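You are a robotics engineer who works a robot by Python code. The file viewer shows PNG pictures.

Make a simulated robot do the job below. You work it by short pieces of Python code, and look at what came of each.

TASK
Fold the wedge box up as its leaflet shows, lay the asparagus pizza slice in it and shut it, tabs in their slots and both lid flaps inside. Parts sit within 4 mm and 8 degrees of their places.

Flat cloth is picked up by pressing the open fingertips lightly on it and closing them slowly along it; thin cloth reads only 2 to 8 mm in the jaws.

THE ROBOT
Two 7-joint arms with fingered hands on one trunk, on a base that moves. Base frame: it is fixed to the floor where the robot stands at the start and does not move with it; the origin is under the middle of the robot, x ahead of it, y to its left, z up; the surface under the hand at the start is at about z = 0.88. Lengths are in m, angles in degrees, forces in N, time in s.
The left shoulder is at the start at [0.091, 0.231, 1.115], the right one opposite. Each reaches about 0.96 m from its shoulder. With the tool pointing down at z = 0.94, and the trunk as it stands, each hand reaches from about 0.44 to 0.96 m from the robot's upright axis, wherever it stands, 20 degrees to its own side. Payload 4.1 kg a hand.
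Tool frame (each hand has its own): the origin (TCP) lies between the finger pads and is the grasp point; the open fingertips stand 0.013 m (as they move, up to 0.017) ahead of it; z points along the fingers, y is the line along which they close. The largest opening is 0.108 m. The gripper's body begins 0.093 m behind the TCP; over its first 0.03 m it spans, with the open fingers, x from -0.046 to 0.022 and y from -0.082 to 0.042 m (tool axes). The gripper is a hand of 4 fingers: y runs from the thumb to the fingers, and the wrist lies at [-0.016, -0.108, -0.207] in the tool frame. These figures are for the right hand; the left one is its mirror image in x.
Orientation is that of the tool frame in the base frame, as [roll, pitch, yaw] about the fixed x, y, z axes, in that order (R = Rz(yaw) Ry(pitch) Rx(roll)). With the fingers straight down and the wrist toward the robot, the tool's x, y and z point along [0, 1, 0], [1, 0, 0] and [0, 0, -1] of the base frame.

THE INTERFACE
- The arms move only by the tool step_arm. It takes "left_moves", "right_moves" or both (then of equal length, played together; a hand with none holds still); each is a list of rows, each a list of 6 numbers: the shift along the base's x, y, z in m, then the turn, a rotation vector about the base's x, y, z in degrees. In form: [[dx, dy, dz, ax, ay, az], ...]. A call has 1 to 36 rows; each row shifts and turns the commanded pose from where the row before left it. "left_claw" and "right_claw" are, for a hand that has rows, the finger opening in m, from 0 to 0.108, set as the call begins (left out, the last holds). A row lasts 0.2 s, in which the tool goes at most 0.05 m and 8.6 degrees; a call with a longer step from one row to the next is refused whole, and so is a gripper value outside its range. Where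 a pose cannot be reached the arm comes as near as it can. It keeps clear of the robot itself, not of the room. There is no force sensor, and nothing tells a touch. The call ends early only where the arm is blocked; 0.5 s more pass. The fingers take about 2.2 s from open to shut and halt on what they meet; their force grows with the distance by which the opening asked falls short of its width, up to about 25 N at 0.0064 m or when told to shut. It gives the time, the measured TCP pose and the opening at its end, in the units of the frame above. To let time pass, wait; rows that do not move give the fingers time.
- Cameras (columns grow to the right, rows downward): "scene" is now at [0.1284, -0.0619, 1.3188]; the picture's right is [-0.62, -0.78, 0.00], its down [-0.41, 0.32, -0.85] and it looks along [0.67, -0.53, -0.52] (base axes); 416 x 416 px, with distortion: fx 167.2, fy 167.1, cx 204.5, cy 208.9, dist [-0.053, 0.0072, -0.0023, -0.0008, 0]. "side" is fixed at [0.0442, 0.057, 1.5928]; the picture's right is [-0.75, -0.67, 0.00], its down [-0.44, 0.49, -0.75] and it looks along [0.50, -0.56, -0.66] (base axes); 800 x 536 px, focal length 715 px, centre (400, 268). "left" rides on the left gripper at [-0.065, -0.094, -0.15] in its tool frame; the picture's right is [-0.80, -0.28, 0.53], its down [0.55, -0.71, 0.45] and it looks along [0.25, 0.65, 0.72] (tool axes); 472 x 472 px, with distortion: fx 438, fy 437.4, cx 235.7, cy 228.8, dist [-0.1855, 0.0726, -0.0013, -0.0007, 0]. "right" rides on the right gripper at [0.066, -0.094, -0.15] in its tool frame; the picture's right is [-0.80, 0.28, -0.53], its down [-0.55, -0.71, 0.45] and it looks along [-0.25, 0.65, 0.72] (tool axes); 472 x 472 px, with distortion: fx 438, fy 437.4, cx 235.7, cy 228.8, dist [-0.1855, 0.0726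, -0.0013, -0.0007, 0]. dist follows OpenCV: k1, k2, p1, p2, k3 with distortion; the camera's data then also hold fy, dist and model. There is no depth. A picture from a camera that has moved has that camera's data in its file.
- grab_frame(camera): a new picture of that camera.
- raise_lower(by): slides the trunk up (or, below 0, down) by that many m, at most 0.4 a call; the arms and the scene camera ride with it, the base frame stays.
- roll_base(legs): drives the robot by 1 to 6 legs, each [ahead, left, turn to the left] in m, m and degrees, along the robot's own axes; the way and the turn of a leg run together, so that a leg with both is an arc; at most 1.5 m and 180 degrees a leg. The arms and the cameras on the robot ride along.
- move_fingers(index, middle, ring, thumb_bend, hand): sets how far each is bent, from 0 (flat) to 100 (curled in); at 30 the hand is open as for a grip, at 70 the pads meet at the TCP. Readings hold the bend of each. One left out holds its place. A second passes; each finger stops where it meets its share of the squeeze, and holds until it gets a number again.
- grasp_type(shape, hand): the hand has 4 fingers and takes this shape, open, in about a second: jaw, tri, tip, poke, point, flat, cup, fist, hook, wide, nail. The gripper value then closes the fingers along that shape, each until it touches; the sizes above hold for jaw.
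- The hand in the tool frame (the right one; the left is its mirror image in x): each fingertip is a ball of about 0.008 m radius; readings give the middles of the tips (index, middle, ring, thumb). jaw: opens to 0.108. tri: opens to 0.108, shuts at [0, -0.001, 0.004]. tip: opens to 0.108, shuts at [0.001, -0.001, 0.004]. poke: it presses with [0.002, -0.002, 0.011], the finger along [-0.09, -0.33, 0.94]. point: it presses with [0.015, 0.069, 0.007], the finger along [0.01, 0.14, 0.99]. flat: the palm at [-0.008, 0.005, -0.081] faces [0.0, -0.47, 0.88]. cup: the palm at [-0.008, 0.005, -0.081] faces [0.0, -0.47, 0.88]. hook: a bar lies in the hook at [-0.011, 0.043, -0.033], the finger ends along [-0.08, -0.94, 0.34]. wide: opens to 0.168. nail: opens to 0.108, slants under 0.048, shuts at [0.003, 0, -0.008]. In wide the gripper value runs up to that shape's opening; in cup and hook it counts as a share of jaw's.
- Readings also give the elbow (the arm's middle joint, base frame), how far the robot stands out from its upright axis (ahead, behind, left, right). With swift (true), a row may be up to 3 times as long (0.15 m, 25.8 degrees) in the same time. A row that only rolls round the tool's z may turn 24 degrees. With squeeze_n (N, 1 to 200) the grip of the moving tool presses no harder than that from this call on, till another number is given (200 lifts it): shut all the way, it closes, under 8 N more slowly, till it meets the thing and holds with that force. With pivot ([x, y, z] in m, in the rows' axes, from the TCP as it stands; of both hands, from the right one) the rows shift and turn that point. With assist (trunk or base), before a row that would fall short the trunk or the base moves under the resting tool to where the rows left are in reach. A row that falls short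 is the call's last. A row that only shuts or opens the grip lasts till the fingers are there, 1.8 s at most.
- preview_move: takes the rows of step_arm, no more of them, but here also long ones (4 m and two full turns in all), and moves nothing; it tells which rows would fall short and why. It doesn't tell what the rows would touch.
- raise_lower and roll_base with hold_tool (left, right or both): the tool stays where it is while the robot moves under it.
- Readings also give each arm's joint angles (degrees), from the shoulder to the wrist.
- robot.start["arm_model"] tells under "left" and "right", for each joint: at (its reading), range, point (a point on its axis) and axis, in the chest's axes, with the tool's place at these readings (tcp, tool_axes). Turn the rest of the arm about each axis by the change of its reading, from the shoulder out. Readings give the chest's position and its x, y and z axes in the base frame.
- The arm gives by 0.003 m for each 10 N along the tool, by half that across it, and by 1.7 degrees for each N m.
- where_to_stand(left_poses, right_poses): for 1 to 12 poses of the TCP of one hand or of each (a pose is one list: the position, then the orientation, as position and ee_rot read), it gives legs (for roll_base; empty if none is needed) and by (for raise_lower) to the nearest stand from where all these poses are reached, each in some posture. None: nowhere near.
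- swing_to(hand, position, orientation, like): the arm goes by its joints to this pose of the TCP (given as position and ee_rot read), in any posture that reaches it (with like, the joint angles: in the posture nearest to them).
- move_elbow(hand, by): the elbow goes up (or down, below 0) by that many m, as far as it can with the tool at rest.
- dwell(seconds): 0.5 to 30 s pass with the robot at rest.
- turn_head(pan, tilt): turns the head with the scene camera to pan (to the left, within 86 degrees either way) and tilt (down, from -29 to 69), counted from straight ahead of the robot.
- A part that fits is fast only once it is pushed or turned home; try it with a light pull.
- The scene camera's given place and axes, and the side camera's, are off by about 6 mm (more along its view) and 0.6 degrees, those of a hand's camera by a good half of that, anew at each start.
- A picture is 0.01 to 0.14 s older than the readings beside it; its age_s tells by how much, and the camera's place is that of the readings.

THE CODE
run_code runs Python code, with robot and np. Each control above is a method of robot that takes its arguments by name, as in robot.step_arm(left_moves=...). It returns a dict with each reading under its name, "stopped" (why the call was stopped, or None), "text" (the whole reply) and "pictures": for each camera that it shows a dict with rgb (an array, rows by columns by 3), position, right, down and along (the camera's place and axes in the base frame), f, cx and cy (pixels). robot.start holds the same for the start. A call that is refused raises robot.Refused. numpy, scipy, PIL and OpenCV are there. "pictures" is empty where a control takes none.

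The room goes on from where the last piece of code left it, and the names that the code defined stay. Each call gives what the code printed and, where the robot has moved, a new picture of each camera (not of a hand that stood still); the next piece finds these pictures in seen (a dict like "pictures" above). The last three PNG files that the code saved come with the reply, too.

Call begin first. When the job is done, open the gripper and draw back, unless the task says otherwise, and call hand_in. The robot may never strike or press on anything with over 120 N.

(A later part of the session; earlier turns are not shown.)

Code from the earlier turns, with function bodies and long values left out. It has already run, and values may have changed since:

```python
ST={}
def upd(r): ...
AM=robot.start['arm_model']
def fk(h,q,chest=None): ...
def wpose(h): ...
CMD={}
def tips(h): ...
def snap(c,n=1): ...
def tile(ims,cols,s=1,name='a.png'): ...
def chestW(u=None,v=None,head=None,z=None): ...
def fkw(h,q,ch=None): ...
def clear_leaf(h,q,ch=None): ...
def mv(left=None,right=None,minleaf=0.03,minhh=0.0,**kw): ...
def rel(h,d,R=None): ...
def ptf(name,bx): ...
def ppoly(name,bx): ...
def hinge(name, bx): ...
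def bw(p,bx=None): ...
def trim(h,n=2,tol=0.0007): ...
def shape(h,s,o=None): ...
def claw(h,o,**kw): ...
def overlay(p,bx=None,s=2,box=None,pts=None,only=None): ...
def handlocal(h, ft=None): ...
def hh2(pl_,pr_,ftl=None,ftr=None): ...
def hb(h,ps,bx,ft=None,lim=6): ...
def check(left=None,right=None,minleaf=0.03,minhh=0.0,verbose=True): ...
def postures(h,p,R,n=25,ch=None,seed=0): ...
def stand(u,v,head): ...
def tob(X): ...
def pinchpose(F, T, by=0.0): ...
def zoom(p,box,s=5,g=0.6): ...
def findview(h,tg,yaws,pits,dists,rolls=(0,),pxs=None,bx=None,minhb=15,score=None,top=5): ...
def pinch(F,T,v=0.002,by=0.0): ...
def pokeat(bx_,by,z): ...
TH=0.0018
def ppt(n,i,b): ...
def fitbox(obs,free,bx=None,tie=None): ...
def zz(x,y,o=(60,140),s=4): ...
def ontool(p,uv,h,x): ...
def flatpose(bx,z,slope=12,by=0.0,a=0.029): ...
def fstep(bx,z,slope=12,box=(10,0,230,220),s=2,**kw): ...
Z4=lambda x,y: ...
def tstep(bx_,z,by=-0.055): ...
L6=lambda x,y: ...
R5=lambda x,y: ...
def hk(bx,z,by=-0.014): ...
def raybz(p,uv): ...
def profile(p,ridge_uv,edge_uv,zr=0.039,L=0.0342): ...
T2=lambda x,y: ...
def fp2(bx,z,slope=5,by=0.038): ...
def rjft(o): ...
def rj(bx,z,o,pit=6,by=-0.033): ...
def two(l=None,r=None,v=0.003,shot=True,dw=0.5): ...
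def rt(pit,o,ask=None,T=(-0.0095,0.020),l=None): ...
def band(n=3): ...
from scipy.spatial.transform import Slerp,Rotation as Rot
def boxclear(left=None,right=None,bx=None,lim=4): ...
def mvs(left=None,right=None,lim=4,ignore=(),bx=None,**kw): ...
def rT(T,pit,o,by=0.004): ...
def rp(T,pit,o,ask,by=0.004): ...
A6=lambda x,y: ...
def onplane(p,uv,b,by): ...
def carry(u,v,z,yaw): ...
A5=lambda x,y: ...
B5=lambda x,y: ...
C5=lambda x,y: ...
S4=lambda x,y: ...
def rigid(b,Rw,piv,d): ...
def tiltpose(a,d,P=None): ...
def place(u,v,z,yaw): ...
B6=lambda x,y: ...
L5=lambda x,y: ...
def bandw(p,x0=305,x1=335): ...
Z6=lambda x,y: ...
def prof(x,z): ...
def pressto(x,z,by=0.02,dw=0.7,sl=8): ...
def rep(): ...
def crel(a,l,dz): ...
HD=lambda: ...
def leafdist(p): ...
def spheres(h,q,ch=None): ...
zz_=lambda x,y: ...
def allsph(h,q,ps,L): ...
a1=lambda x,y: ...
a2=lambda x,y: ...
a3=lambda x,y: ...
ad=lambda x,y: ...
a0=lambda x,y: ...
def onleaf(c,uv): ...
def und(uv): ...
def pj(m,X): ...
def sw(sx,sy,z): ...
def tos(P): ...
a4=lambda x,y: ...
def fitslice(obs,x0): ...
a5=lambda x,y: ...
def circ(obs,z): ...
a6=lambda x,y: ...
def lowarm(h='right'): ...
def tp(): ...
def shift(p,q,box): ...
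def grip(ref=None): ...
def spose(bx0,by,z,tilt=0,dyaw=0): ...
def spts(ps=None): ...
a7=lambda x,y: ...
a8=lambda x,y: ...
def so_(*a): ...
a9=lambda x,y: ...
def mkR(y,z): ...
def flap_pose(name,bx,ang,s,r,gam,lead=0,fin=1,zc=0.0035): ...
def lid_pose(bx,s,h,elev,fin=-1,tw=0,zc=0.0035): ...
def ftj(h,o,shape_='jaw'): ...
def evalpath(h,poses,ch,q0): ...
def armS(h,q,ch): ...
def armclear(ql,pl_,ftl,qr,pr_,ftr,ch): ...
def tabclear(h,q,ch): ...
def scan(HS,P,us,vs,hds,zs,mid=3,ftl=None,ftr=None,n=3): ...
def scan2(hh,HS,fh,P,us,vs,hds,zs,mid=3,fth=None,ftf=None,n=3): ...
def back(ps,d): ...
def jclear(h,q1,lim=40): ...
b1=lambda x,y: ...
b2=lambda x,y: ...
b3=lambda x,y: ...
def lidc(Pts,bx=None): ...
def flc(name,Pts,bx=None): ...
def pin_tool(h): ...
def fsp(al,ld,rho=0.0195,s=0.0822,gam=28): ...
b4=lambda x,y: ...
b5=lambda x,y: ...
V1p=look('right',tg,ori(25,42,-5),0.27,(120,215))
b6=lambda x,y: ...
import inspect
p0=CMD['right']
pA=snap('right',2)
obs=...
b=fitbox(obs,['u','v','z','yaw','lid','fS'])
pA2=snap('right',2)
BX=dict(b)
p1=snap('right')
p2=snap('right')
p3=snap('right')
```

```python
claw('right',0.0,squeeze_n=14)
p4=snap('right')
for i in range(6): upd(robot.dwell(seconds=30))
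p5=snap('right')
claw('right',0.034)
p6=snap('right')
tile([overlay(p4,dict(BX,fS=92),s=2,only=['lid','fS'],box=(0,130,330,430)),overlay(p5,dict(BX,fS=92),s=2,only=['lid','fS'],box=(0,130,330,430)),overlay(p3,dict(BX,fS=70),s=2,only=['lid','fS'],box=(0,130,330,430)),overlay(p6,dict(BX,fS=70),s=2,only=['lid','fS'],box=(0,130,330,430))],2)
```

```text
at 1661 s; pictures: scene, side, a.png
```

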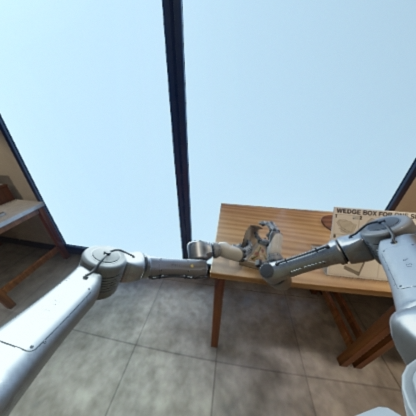

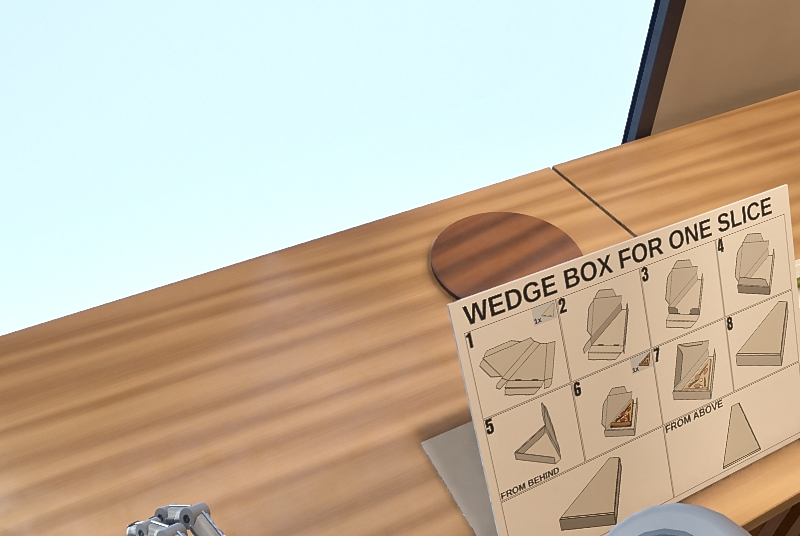

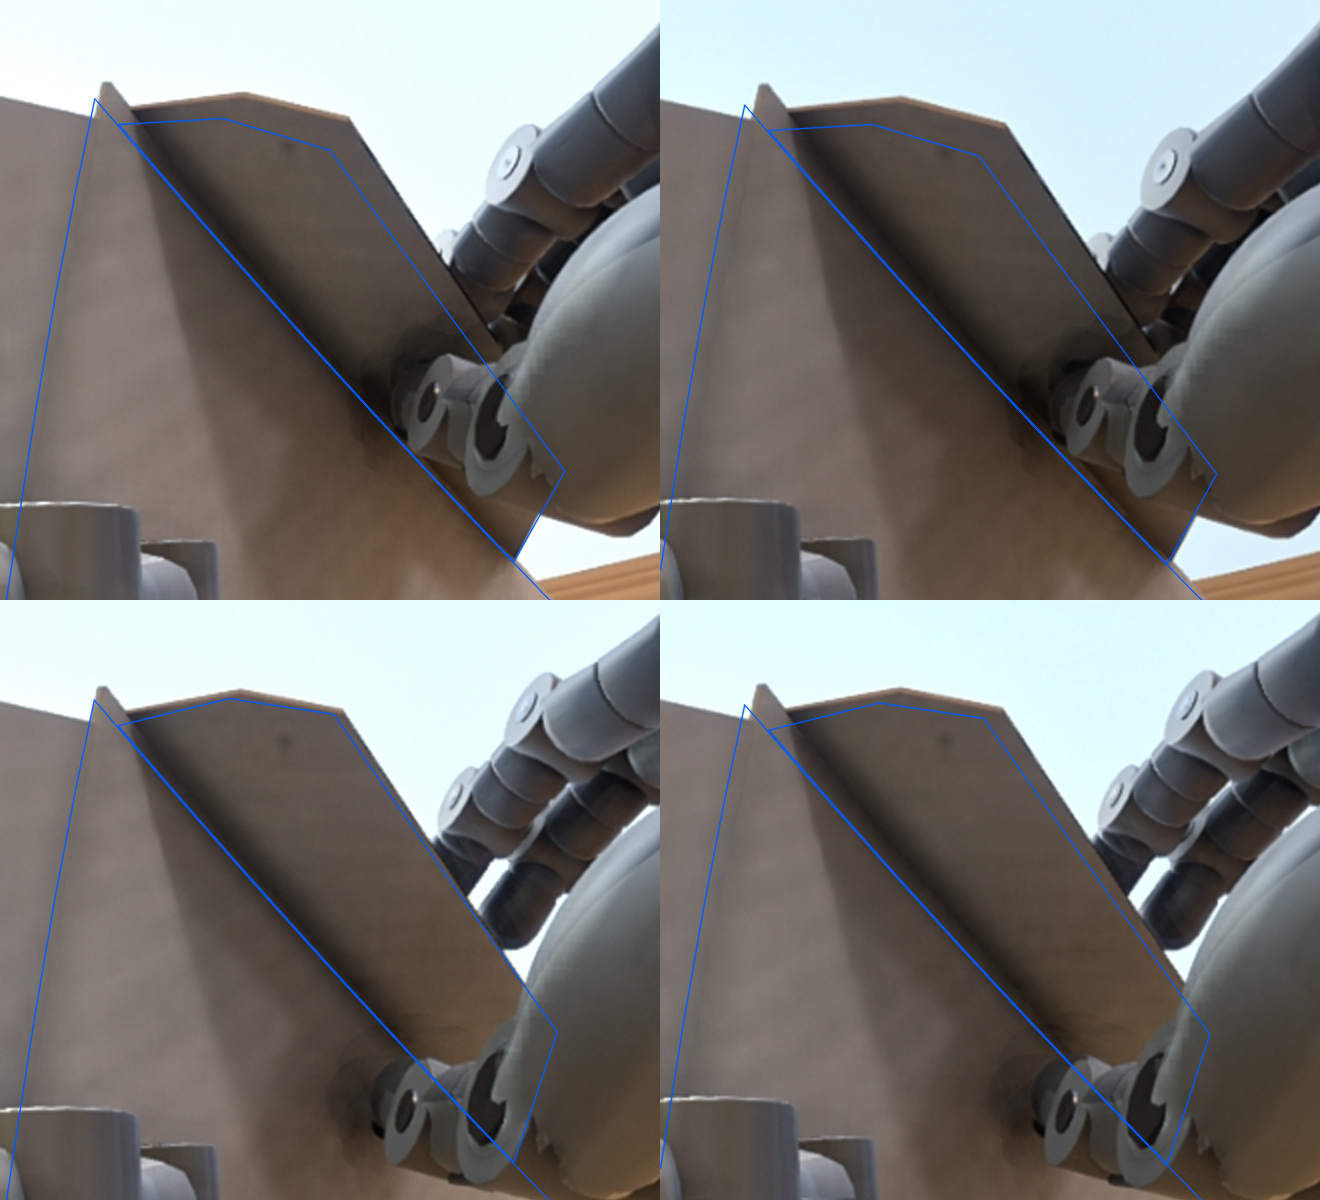

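```python
for p in (p1,p2,p3,p4,p5,p6): print(p['tool'][0], p['position'], p['along'])
print(wpose('left')[0], CMD['left'][0], CMD['right'][0], ST['chest position'], ST['robot x, y, heading'], ST['chest axes'])
```

```text
[0.3796 0.13   1.0292] [0.2061 0.0791 1.0825] [ 0.9446  0.3129 -0.0984]
[0.3724 0.13   1.0191] [0.1843 0.1528 1.0093] [ 0.9579 -0.1582  0.2396]
[0.3724 0.1301 1.019 ] [0.1843 0.153  1.0094] [ 0.958  -0.1588  0.2384]
[0.3723 0.1302 1.0188] [0.1843 0.153  1.0093] [ 0.9583 -0.1583  0.238 ]
[0.3714 0.129  1.0196] [0.1835 0.1512 1.0098] [ 0.9582 -0.1591  0.2373]
[0.3715 0.129  1.0196] [0.1836 0.1512 1.0096] [ 0.958  -0.1592  0.2384]
[0.3063 0.1867 0.9661] [0.3069 0.1861 0.9672] [0.3712 0.1292 1.0185] [-0.3005, 0.3843, 1.2541] [-0.3039, 0.3885, -1.9] [[0.9994, -0.0332, -0.0046], [0.0332, 0.9994, 0.0018], [0.0045, -0.002, 1.0]]
at 1661 s; pictures: none, as the robot has not moved
```

```python
mv(right=fsp(82,5),v=0.01,w=3,quiet=True)
mv(right=fsp(70,0),v=0.01,w=3,quiet=True)
claw('right',0.0,squeeze_n=14)
print(flc('fS',tips('right')[[0,1,3]]), pin_tool('right'))
for al,ld in[(80,7),(88,10),(95,10)]:
    mv(right=fsp(al,ld),v=0.01,w=3,quiet=True)
print(flc('fS',tips('right')[[0,1,3]]))
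p4=snap('right')
for i in range(6): upd(robot.dwell(seconds=30))
p5=snap('right')
claw('right',0.034)
p6=snap('right')
tile([overlay(p4,dict(BX,fS=92),s=2,only=['lid','fS'],box=(0,130,330,430)),overlay(p5,dict(BX,fS=92),s=2,only=['lid','fS'],box=(0,130,330,430)),overlay(p3,dict(BX,fS=70),s=2,only=['lid','fS'],box=(0,130,330,430)),overlay(p6,dict(BX,fS=70),s=2,only=['lid','fS'],box=(0,130,330,430))],2)
```

```text
[[75.4 16.8 45.9]
 [92.8 25.8 52.3]
 [82.1 21.5 88.2]] [ 0.0011 -0.0027  0.0033]
[[ 75.1  17.6  71.2]
 [ 93.4  26.7  78.5]
 [ 81.6  20.  111.4]]
at 1855 s; pictures: scene, side, a.png
```

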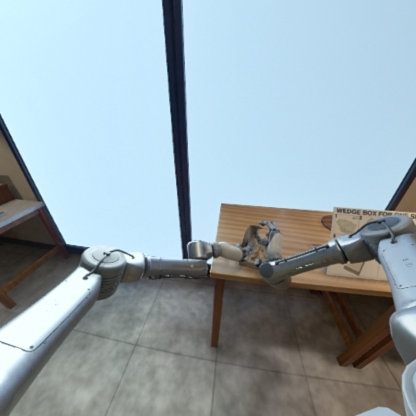

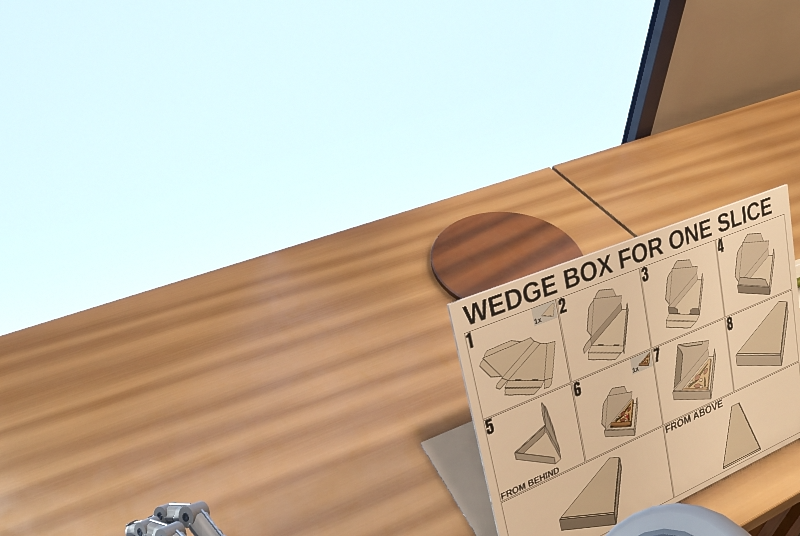

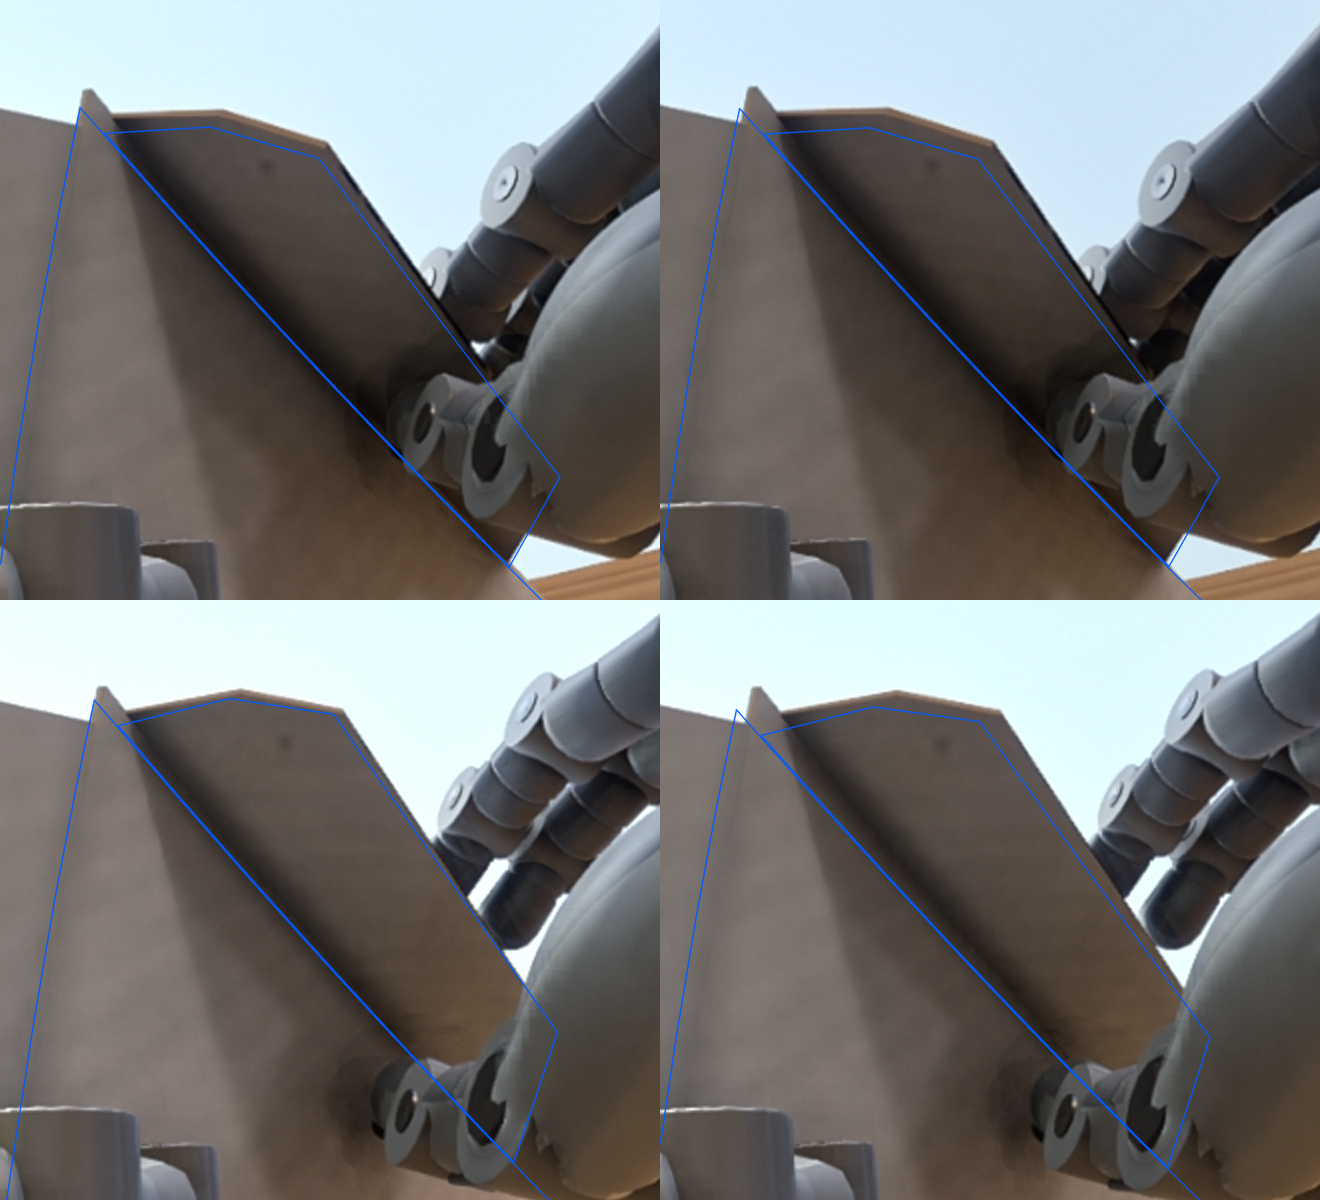

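```python
mv(right=fsp(82,5),v=0.01,w=3,quiet=True)
mv(right=fsp(72,0),v=0.01,w=3,quiet=True)
mv(right=back(fsp(72,0),0.03),quiet=True)
mv(right=back(fsp(78,0),0.06))
BX['fS']=70
print('TH',TH)
B0=dict(BX,u=0,v=0,z=0,yaw=0,lid=90,fS=90,fB=90)
for n in ['lid','fS','fB','R','L','I','s']: print(n,np.round(ppoly(n,B0)*1000,1).tolist())
def gapR(P,b):
    o,a,out,n=hinge('R',b);return (P-o)@n*1000,(P-o)@out*1000
def gapI(P,b):
    R,t=ptf('I',b);return (P-ppoly('I',b)[0])@R[:,2]*1000
print(gapR(ppoly('fS',B0),B0),gapI(ppoly('fB',B0),B0))
for phi in (45,40,38,35,30,25,22,20,18,15,10,5,0):
    b=dict(B0,lid=90-phi);print(phi,np.round(gapR(ppoly('fS',b)[1:3],b),1).tolist(),np.round(gapI(ppoly('fB',b)[2:4],b),1),np.round(ppoly('fB',b)[2:4,2]*1000,1))
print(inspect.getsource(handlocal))
```

```text
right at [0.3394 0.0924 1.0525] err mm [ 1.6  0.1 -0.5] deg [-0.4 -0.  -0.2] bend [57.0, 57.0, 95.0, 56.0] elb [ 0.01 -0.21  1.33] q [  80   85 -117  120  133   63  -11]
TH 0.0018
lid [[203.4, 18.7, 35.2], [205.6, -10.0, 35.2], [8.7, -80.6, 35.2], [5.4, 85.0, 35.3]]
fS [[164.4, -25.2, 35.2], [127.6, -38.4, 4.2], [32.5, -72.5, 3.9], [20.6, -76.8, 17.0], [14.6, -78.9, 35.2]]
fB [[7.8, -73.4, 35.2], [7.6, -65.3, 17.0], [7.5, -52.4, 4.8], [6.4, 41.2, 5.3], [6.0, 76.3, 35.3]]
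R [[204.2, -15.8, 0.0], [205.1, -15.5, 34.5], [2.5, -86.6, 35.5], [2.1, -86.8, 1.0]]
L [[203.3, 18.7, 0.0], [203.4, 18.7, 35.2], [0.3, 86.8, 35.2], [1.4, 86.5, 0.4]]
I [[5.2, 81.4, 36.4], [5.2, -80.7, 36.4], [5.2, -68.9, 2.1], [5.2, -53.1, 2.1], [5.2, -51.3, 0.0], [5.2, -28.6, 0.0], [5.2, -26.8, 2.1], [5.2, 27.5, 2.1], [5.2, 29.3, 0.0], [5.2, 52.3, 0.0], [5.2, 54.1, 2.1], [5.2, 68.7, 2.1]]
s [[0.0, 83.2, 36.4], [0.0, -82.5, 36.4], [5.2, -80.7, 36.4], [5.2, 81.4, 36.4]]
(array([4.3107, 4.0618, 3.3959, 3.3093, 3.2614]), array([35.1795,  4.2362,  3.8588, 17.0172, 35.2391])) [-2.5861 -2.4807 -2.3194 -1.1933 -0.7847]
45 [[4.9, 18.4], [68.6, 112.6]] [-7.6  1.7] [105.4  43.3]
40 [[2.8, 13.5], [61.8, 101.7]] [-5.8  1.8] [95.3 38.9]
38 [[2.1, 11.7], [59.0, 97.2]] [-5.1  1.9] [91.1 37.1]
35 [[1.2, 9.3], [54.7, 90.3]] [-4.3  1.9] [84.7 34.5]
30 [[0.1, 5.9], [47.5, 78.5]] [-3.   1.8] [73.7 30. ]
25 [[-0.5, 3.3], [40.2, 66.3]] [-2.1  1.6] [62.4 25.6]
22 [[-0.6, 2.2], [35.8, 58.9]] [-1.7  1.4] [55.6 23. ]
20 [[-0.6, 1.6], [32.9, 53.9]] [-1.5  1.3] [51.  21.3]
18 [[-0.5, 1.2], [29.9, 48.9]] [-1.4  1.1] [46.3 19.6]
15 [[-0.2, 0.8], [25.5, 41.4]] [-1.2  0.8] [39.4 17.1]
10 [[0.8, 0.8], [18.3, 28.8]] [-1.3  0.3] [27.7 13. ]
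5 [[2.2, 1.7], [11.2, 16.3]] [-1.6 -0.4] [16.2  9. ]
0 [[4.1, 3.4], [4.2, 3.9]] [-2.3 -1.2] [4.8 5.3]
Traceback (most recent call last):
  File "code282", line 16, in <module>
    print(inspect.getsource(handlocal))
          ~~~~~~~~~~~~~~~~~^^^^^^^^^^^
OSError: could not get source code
at 1861 s; pictures: scene, right, side
```

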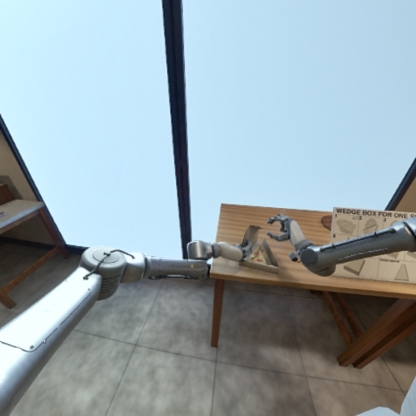

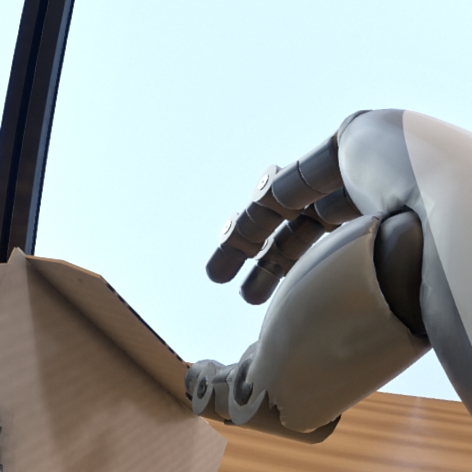

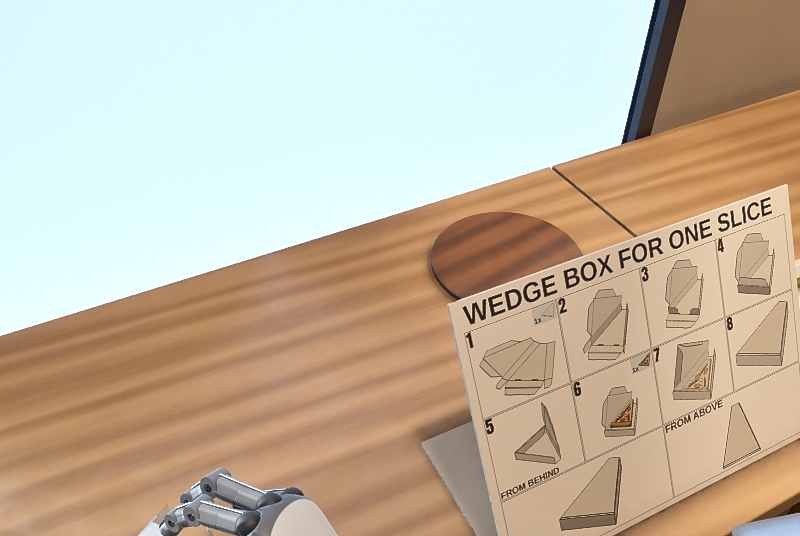

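```python
import time
for hh in ('right','left'):
  for fin in (-1,1):
    for s,h in[(0.2,0.022),(0.198,0.028)]:
      for el in (90,110,130):
        ps=lid_pose(BX,s,h,el,fin)
        o=hb(hh,ps,BX,ftj(hh,0.002,'tri'),lim=5);o.pop('lid',None)
        o2=hb(hh,ps,BX,ftj(hh,0.03,'tri'),lim=5);o2.pop('lid',None)
        print(hh,fin,s,h,el,o,o2)
print()
for fh in ('right','left'):
  for fin in (1,-1):
    for gam in (-60,-40,-20,0):
      out=[]
      for al,ld in[(0,0),(50,10),(98,10)]:
        ps=flap_pose('fB',BX,al,0.1,0.0195,gam,ld,fin);o=hb(fh,ps,dict(BX,fB=al),ftj(fh,0.002,'tri'),lim=3);o.pop('fB',None);out.append(o)
      print(fh,fin,gam,np.round(flap_pose('fB',BX,0,0.1,0.0195,gam,0,fin)[1].apply([0,0,1]),2),out)
```

```text
right -1 0.2 0.022 90 {} {}
right -1 0.2 0.022 110 {} {}
right -1 0.2 0.022 130 {} {}
right -1 0.198 0.028 90 {} {}
right -1 0.198 0.028 110 {} {}
right -1 0.198 0.028 130 {} {}
right 1 0.2 0.022 90 {'fS': {'f2m': -6, 'f2p': -6, 'f2d': -2}} {'fS': {'f2m': -6, 'f2p': -6, 'f2d': -2}}
right 1 0.2 0.022 110 {'fS': {'f2m': 1}} {'fS': {'f2m': 1}}
right 1 0.2 0.022 130 {} {}
right 1 0.198 0.028 90 {'fS': {'f2m': -9, 'f2p': -8, 'f2d': -1}} {'fS': {'f2m': -9, 'f2p': -8, 'f2d': -1}}
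right 1 0.198 0.028 110 {'fS': {'f2m': 3, 'f2p': 5}} {'fS': {'f2m': 3, 'f2p': 5}}
right 1 0.198 0.028 130 {} {}
left -1 0.2 0.022 90 {'fS': {'f2d': -6, 'f2m': -6, 'f2tip': 4}} {'fS': {'f2d': -6, 'f2m': -6, 'f2tip': 4}}
left -1 0.2 0.022 110 {'fS': {'f2m': 2, 'f2d': 3}} {'fS': {'f2m': 2, 'f2d': 3}}
left -1 0.2 0.022 130 {} {}
left -1 0.198 0.028 90 {'fS': {'f2m': -9, 'f2d': -8}} {'fS': {'f2m': -9, 'f2d': -8}}
left -1 0.198 0.028 110 {} {}
left -1 0.198 0.028 130 {} {}
left 1 0.2 0.022 90 {} {}
left 1 0.2 0.022 110 {} {}
left 1 0.2 0.022 130 {} {}
left 1 0.198 0.028 90 {} {}
left 1 0.198 0.028 110 {} {}
left 1 0.198 0.028 130 {} {}

right 1 -60 [ 0.14 -0.14 -0.98] [{}, {}, {'lid': {'f0tip': 1, 'f0m': 1, 'f0d': 1}, 'fS': {'f0p': -8}}]
right 1 -40 [ 0.42 -0.29 -0.86] [{}, {}, {'lid': {'f0tip': 3}}]
right 1 -20 [ 0.66 -0.41 -0.63] [{}, {}, {}]
right 1 0 [ 0.81 -0.48 -0.33] [{}, {}, {}]
right -1 -60 [ 0.14 -0.14 -0.98] [{}, {}, {'fS': {'tp': -5, 'f2d': -2, 'f2m': 0}}]
right -1 -40 [ 0.42 -0.29 -0.86] [{}, {}, {}]
right -1 -20 [ 0.66 -0.41 -0.63] [{}, {}, {}]
right -1 0 [ 0.81 -0.48 -0.33] [{}, {}, {}]
left 1 -60 [ 0.14 -0.14 -0.98] [{}, {'fS': {'f2p': 2}}, {'lid': {'f1m': -2, 'f2p': -2, 'f2m': -1}, 'fS': {'f2p': -7, 'f1p': -7, 'f2m': -7}}]
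left 1 -40 [ 0.42 -0.29 -0.86] [{}, {}, {'lid': {'f1tip': 2, 'f1d': 3, 'f1m': 3}, 'fS': {'f2p': -7, 'f2m': -2, 'f1p': 3}}]
left 1 -20 [ 0.66 -0.41 -0.63] [{}, {}, {}]
left 1 0 [ 0.81 -0.48 -0.33] [{}, {}, {}]
left -1 -60 [ 0.14 -0.14 -0.98] [{}, {}, {'fS': {'tp': -9, 'tm': -4}}]
left -1 -40 [ 0.42 -0.29 -0.86] [{}, {}, {}]
left -1 -20 [ 0.66 -0.41 -0.63] [{}, {}, {}]
left -1 0 [ 0.81 -0.48 -0.33] [{}, {}, {}]
at 1861 s; pictures: none, as the robot has not moved
```

```python
def fbpath(fin,gam,s=0.095): return [flap_pose('fB',BX,al,s,0.0195,gam,ld,fin) for al,ld in[(0,0),(15,8),(35,10),(55,10),(75,10),(90,10),(100,10)]]
t0=time.time()
RES={}
for key,(hh,hfin,el,fh,ffin,gam) in {'Lh-Rf':('left',-1,125,'right',1,-25),'Lh+Rf':('left',1,100,'right',1,-25),'Rh-Lf':('right',-1,100,'left',1,-20),'Rh+Lf':('right',1,125,'left',1,-20),'Lh-Rf-':('left',-1,125,'right',-1,-30)}.items():
    HSx=lid_pose(BX,0.2,0.022,el,hfin);P=fbpath(ffin,gam)
    print(key,[hh2(*( (HSx,p) if hh=='left' else (p,HSx)),ftj('left',0.002,'tri'),ftj('right',0.002,'tri'))[0] for p in P])
    r_=scan2(hh,HSx,fh,P,[-0.42,-0.28],[0.05,0.25,0.45],[-10,19],[1.255],fth=ftj(hh,0.002,'tri'),n=2)
    RES[key]=r_
    for x in r_[:4]: print('  ',x)
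    print(time.time()-t0)
```

```text
Lh-Rf [164, 160, 153, 142, 124, 107, 97]
1.7866523265838623
Lh+Rf [155, 158, 148, 137, 114, 98, 86]
4.47894287109375
Rh-Lf [146, 131, 115, 87, 58, 41, 34]
   (13, 24, -0.033, 0.19, 0.146, -0.42, 0.05, 19, 1.255, [88, 33, -110, 66, 11, 43, 10], [98, -10, -117, 54, 57, -85, 31], [76, 29, -61, 26, 105, -61, -35])
   (10, 42, 0.034, 0.185, 0.168, -0.28, 0.05, 19, 1.255, [82, 50, -102, 100, -4, 24, 16], [102, 1, -111, 94, 55, -105, 52], [87, 55, -105, 91, 106, -25, 7])
   (1, 42, 0.033, 0.178, 0.173, -0.28, 0.05, 19, 1.255, [102, 45, -111, 97, -163, -27, -168], [95, 1, -91, 77, -141, 109, -156], [87, 55, -105, 91, 106, -25, 7])
   (0, 24, -0.042, 0.194, 0.173, -0.42, 0.05, 19, 1.255, [101, 26, -118, 59, -158, -49, -163], [99, -13, -102, 31, -130, 81, -172], [76, 29, -61, 26, 105, -61, -35])
9.972572565078735
Rh+Lf [163, 159, 146, 133, 112, 98, 89]
11.955053806304932
Lh-Rf- [161, 165, 160, 134, 62, 5, -30]
13.950450658798218
at 1861 s; pictures: none, as the robot has not moved
```

```python
t0=time.time();AL=[]
for el in (90,110):
  for gam in (-28,-15):
    HSx=lid_pose(BX,0.2,0.022,el,-1);P=fbpath(1,gam)
    hhd=[hh2(p,HSx,ftj('left',0.002,'tri'),ftj('right',0.002,'tri'))[0] for p in P]
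    print(el,gam,hhd,hb('left',P[-1],dict(BX,fB=100),ftj('left',0.002,'tri'),lim=5))
    r_=scan2('right',HSx,'left',P,[-0.34,-0.26],[-0.05,0.07,0.19],[5,25],[1.2,1.3],fth=ftj('right',0.002,'tri'),n=1)
    r_=[x for x in r_ if x[2]>0.02]
    for x in r_[:4]: print('  ',x)
    print(time.time()-t0)
```

```text
90 -28 [113, 99, 77, 47, 21, 7, 3] {'lid': {'f1tip': 3, 'f1d': 4, 'f1m': 4}, 'fB': {'f1tip': 0, 'f0tip': 2, 'ttip': 2}}
7.026991128921509
90 -15 [120, 106, 89, 62, 34, 20, 17] {'fB': {'f1tip': 0, 'f0tip': 1, 'ttip': 2}}
14.772120714187622
110 -28 [167, 154, 136, 108, 80, 63, 55] {'lid': {'f1tip': 3, 'f1d': 4, 'f1m': 4}, 'fB': {'f1tip': 0, 'f0tip': 2, 'ttip': 2}}
   (25, 47, 0.055, 0.196, 0.177, -0.34, -0.05, 25, 1.3, [90, 35, -121, 70, 13, 50, 8], [93, 4, -110, 81, 45, -90, 42], [71, 41, -78, 57, 117, -45, -14])
   (20, 45, 0.055, 0.196, 0.179, -0.34, -0.05, 25, 1.2, [103, 38, -127, 77, 21, 53, 10], [111, 8, -114, 89, 60, -84, 44], [80, 48, -81, 65, 119, -47, -7])
   (19, 46, 0.055, 0.193, 0.192, -0.26, 0.07, 25, 1.2, [102, 41, -115, 101, 11, 28, 18], [123, -4, -111, 96, 74, -88, 57], [80, 71, -91, 98, 117, -35, 0])
   (17, 44, 0.055, 0.191, 0.193, -0.26, 0.19, 5, 1.3, [81, 51, -106, 110, -17, 5, 37], [109, -6, -117, 88, 79, -95, 67], [72, 45, -81, 73, 120, -47, -23])
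20.664541959762573
110 -15 [173, 163, 145, 123, 93, 74, 64] {'fB': {'f1tip': 0, 'f0tip': 1, 'ttip': 2}}
   (16, 45, 0.064, 0.183, 0.137, -0.34, -0.05, 25, 1.2, [89, 45, -107, 80, 9, 45, 5], [100, 7, -108, 88, 42, -99, 35], [80, 48, -81, 65, 119, -47, -7])
   (15, 47, 0.064, 0.185, 0.132, -0.34, -0.05, 25, 1.3, [76, 40, -101, 73, 0, 45, 3], [82, 2, -105, 77, 25, -100, 29], [71, 41, -78, 57, 117, -45, -14])
   (13, 46, 0.064, 0.18, 0.155, -0.26, 0.07, 25, 1.2, [85, 46, -98, 103, -6, 22, 18], [115, -7, -110, 94, 63, -102, 50], [80, 71, -91, 98, 117, -35, 0])
   (12, 41, 0.064, 0.183, 0.141, -0.34, 0.07, 25, 1.2, [88, 37, -101, 86, 3, 31, 13], [112, -11, -113, 75, 60, -93, 38], [75, 62, -79, 75, 123, -49, -14])
26.960197925567627
at 1861 s; pictures: none, as the robot has not moved
```

```python
claw('left',0.03)
pl=CMD['left']
mv(left=back(pl,0.04),v=0.02,quiet=True)
mv(left=back(pl,0.085))
print(hb('left',CMD['left'],BX,lim=30))
mv(left=rel('left',[0,0,0.10]),right=rel('right',[-0.04,0,0.10]))
ch=chestW(-0.30,0.02,25,1.255)
HT=lid_pose(BX,0.2,0.022,110,-1);P=fbpath(1,-26)
print([np.round(q).tolist() for q in postures('right',*back(HT,0.08),n=8,ch=ch)],[np.round(q).tolist() for q in postures('left',*back(P[0],0.08),n=8,ch=ch)])
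print(back(HT,0.08)[0],back(P[0],0.08)[0])
```

```text
left at [0.2347 0.2311 0.9785] err mm [-1.3 -0.2 -0.6] deg [0.1 0.4 0.1] bend [59.0, 59.0, 59.0, 59.0] elb [-0.11  0.67  1.13] q [ 66  24 -90  89  45  15 -62]
{'fB': {'f0tip': 28, 'ttip': 29}}
left at [0.2341 0.2312 1.0785] err mm [-1.8 -0.2 -0.6] deg [0.1 0.3 0.2] bend [59.0, 59.0, 59.0, 59.0] elb [-0.1   0.69  1.18] q [ 72  29 -84  98  45   8 -56]
right at [0.2972 0.0925 1.1543] err mm [-0.6  0.3  1.3] deg [-0.5 -0.1 -0.3] bend [57.0, 57.0, 95.0, 56.0] elb [-0.06 -0.25  1.38] q [  91   99 -113  133  144   53  -22]
[[79.0, 61.0, -83.0, 78.0, 121.0, -46.0, -7.0], [71.0, 58.0, -80.0, 57.0, -48.0, 54.0, 149.0], [107.0, 44.0, -143.0, 62.0, -164.0, -43.0, -52.0]] [[106.0, 48.0, -126.0, 103.0, 23.0, 36.0, 2.0], [113.0, 43.0, -117.0, 94.0, -164.0, -39.0, -158.0], [62.0, 41.0, -55.0, 87.0, -60.0, 62.0, 63.0]]
[0.4712 0.099  1.0156] [0.2397 0.2357 1.0789]
at 1868 s; pictures: scene, right, left, side
```

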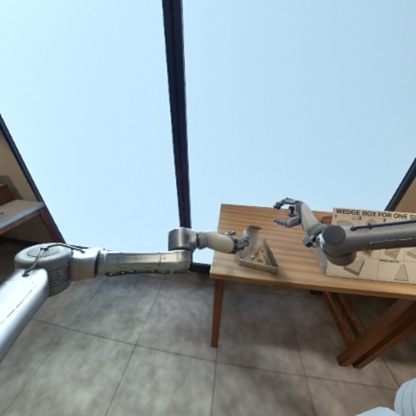

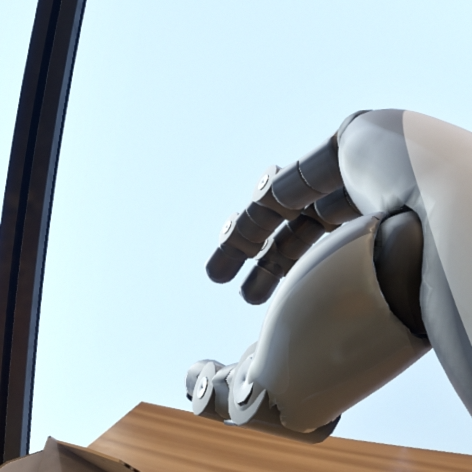

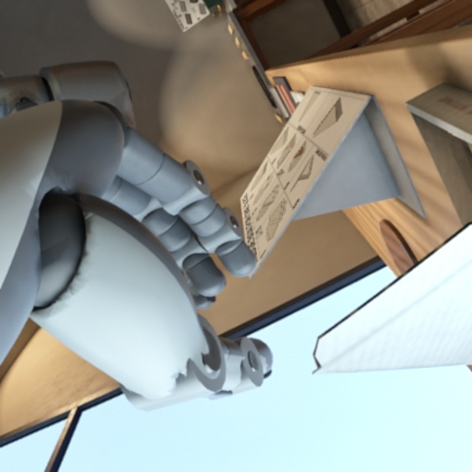

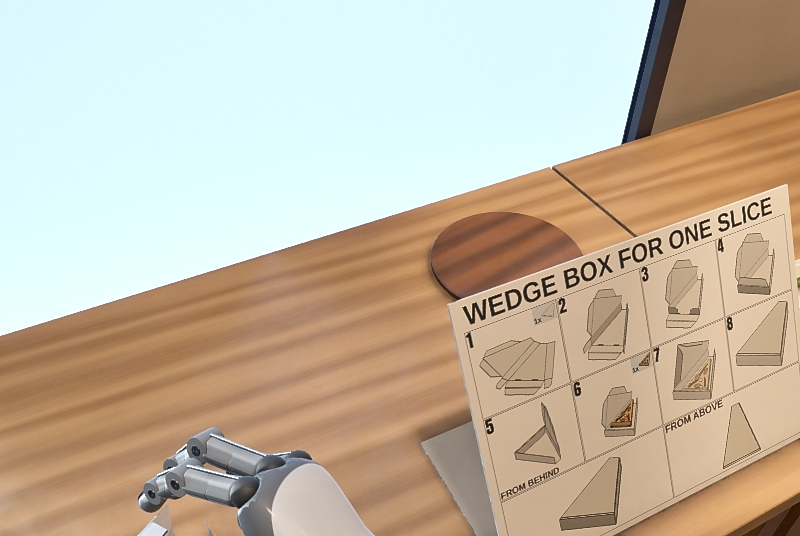

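```python
def tocur(ps,ch):
    c0,A0=chestW();c1,A1=ch;M=A0@A1.T
    return c0+M@(ps[0]-c1),Rot.from_matrix(M)*ps[1]
TR=(back(HT,0.08)[0]+[-0.03,0.0,0.14],HT[1]);TL=(back(P[0],0.08)[0]+[0,0.04,0.09],P[0][1])
tr,tl=tocur(TR,ch),tocur(TL,ch);print(tr[0],tl[0])
print(check(left=tl,right=tr))
print(boxclear(tl,tr,BX,30))
```

```text
[0.3249 0.2532 1.1533] [0.1427 0.4496 1.1674]
check ok leaf 0.226 hh 0.121 ik 0.0 {'left': [123, 49, -140, 102, 33, 49, -1], 'right': [117, 60, -125, 79, 162, -44, -23]} 
True
{}
at 1868 s; pictures: scene, side
```

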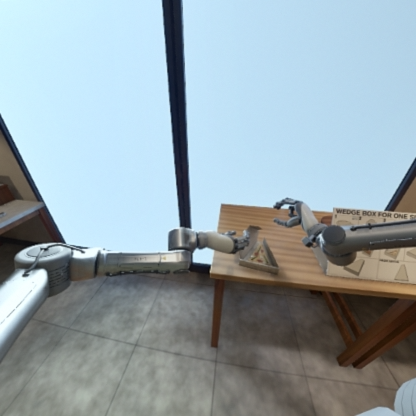

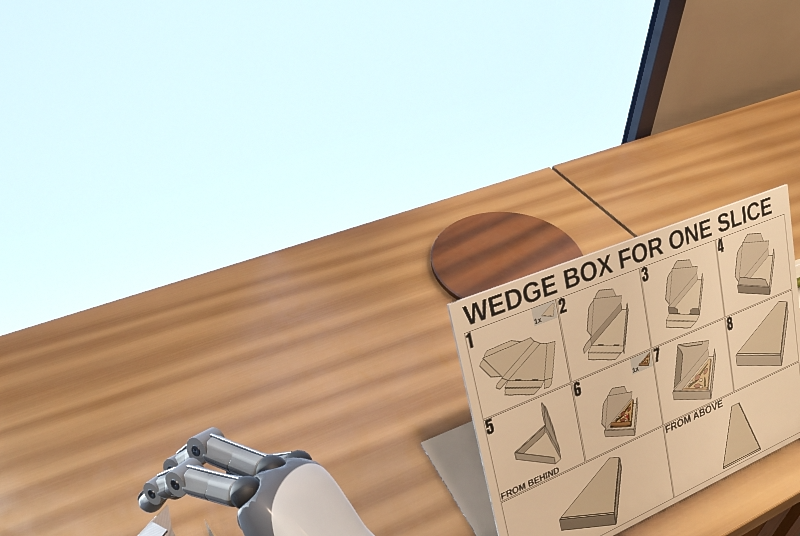

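```python
print(AM['right']['range'])
tr=(tr[0]+[0,0,-0.02],tr[1])
mvs(left=tl,right=tr,lim=25)
c0=chestW()[0]
for k in np.linspace(0,1,6):
    for hd in (19,25):
        c=chestW(c0[0]+(-0.30-c0[0])*k,c0[1]+(0.02-c0[1])*k,hd,c0[2]);o={}
        for h in('left','right'):
            q=np.array(ST[h+'_joint angles']);t,Rt,_,_=fkw(h,q,c) if 'ch' in inspect.signature(fkw).parameters else fk(h,q,c)
            o[h]=(round(clear_leaf(h,q,c),3),hb(h,(t,Rot.from_matrix(Rt)),BX,lim=40))
        print(round(k,1),hd,o)
```

```text
[[-66.0, 170.0], [-23.0, 147.0], [-147.0, 147.0], [2.0, 144.0], [-164.0, 164.0], [-115.0, 115.0], [-172.0, 172.0]]
left at [0.1409 0.4509 1.1656] err mm [-1.8  1.3 -1.8] deg [0.2 0.  0.3] bend [59.0, 59.0, 59.0, 59.0] elb [-0.18  0.73  1.48] q [ 120   52 -135  102   27   47    4]
right at [0.326  0.2545 1.1335] err mm [1.1 1.4 0.2] deg [-0.  -0.2  0.2] bend [57.0, 57.0, 95.0, 56.0] elb [ 0.07 -0.07  1.43] q [ 107   65 -109   85  143  -43  -11]
0.0 19 {'left': (np.float64(0.616), {}), 'right': (np.float64(0.29), {})}
0.0 25 {'left': (np.float64(0.671), {}), 'right': (np.float64(0.357), {})}
0.2 19 {'left': (np.float64(0.565), {}), 'right': (np.float64(0.249), {})}
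0.2 25 {'left': (np.float64(0.62), {}), 'right': (np.float64(0.315), {})}
0.4 19 {'left': (np.float64(0.514), {}), 'right': (np.float64(0.211), {})}
0.4 25 {'left': (np.float64(0.569), {}), 'right': (np.float64(0.274), {})}
0.6 19 {'left': (np.float64(0.463), {}), 'right': (np.float64(0.179), {})}
0.6 25 {'left': (np.float64(0.518), {}), 'right': (np.float64(0.237), {})}
0.8 19 {'left': (np.float64(0.412), {}), 'right': (np.float64(0.146), {})}
0.8 25 {'left': (np.float64(0.467), {}), 'right': (np.float64(0.205), {})}
1.0 19 {'left': (np.float64(0.361), {}), 'right': (np.float64(0.118), {})}
1.0 25 {'left': (np.float64(0.416), {}), 'right': (np.float64(0.178), {})}
at 1871 s; pictures: scene, right, left, side
```

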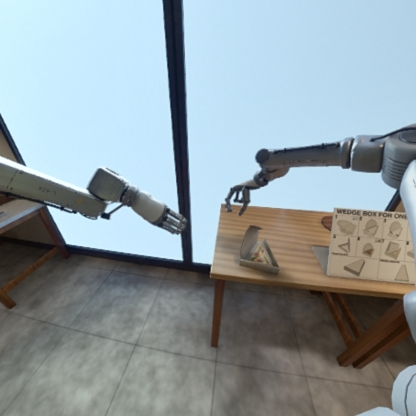

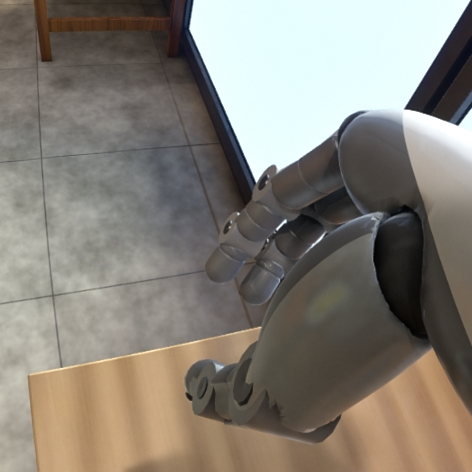

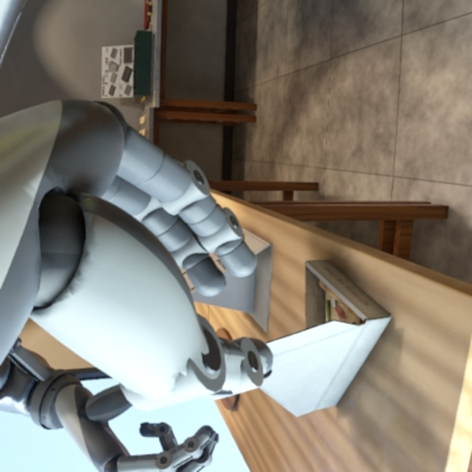

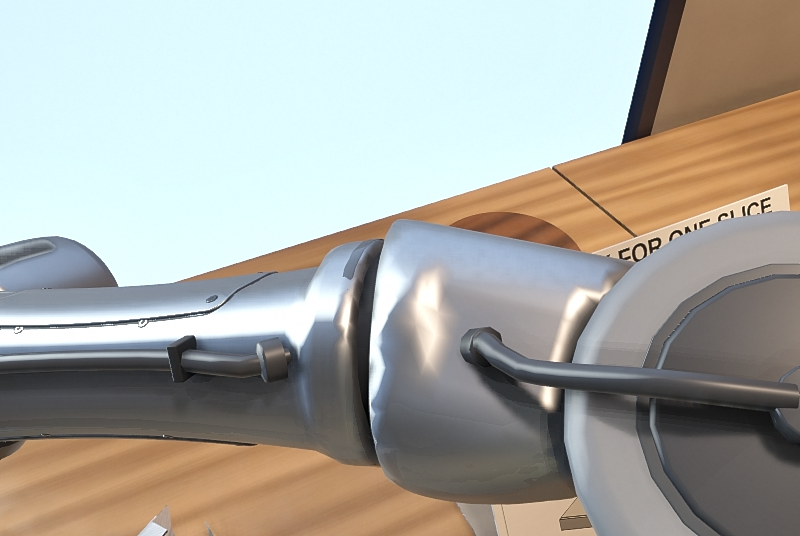

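```python
stand(-0.30,0.02,25)
shape('left','tri',0.03)
print(wpose('left')[0],wpose('right')[0])
V=findview('left',bw([0.07,0.04,0.07]),[-120,-100,-80,-60,-40],[0,20,40,60],[0.28,0.33],rolls=(0,-25,-50),minhb=25,score=lambda c:-abs(tob(c)[1]+0.02)-0.3*abs(tob(c)[2]-0.25),top=6)
```

```text
chest [-0.3012  0.0248  1.2553] head 24.8
[0.2362 0.2766 1.1646] [0.4379 0.1009 1.1322]
(np.float64(-0.18138388979431053), -40, 20, 0, 0.33, None, array([-0.1737,  0.159 ,  0.2581]))
(np.float64(-0.23075875315064812), -40, 40, 0, 0.33, None, array([-0.2158,  0.182 ,  0.1541]))
(np.float64(-0.23167622760437828), -60, 20, 0, 0.28, None, array([-0.0898,  0.2056,  0.2296]))
(np.float64(-0.25466632440432657), -40, 20, -25, 0.28, None, array([-0.0848,  0.2238,  0.2137]))
(np.float64(-0.25754651797808), -60, 20, 0, 0.33, None, array([-0.1183,  0.2351,  0.2581]))
(np.float64(-0.27978531090509917), -40, 20, -25, 0.33, None, array([-0.1125,  0.2566,  0.2394]))
at 1878 s; pictures: scene, right, left, side
```

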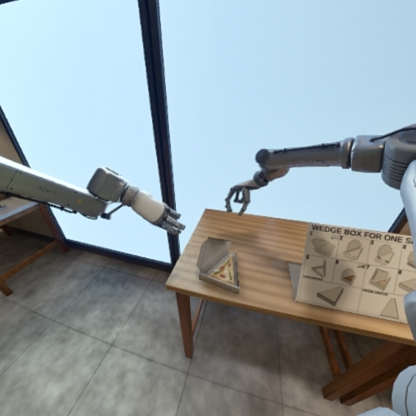

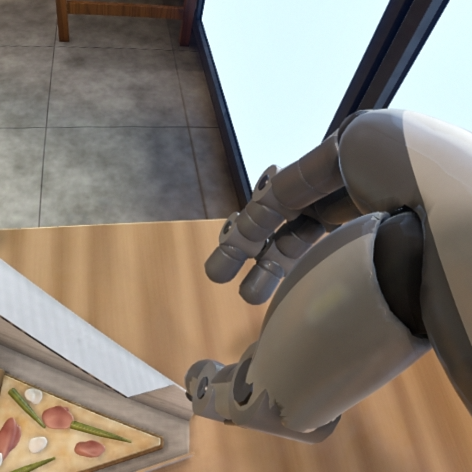

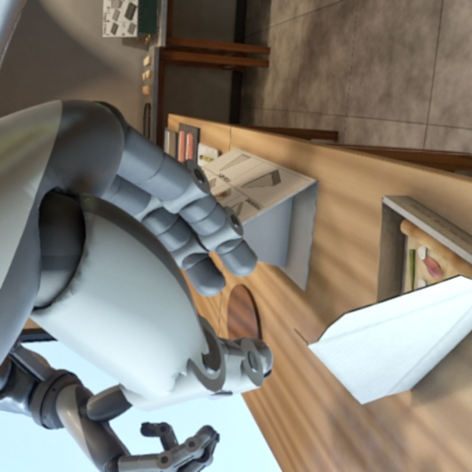

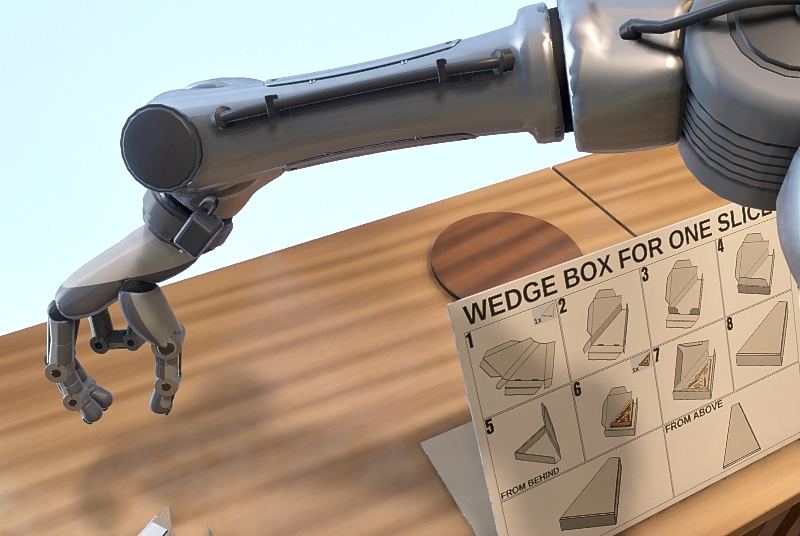

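```python
BX['lid']=-3
mvs(left=back(P[0],0.07),right=(back(HT,0.07)[0]+[0,-0.01,0],HT[1]),lim=20)
pl_=snap('left',2);pr_=snap('right',2)
tile([overlay(pl_,BX,s=1.5,only=['lid','fS','fB','L','R','B']),overlay(pr_,BX,s=1.5,only=['lid','fS','fB','L','R','B'])],2)
```

```text
left at [0.2463 0.2309 1.0719] err mm [ 0.7 -1.   0.1] deg [-0.1 -0.   0.1] bend [59.0, 59.0, 95.0, 59.0] elb [-0.08  0.54  1.4 ] q [ 105   47 -123  103   21   34    3]
right at [0.4689 0.09   1.0061] err mm [ 0.8 -0.3 -0.1] deg [0.1 0.1 0.1] bend [57.0, 57.0, 95.0, 56.0] elb [ 0.24 -0.23  1.34] q [  90   60 -102   77  140  -40  -18]
at 1880 s; pictures: scene, right, left, side, a.png
```

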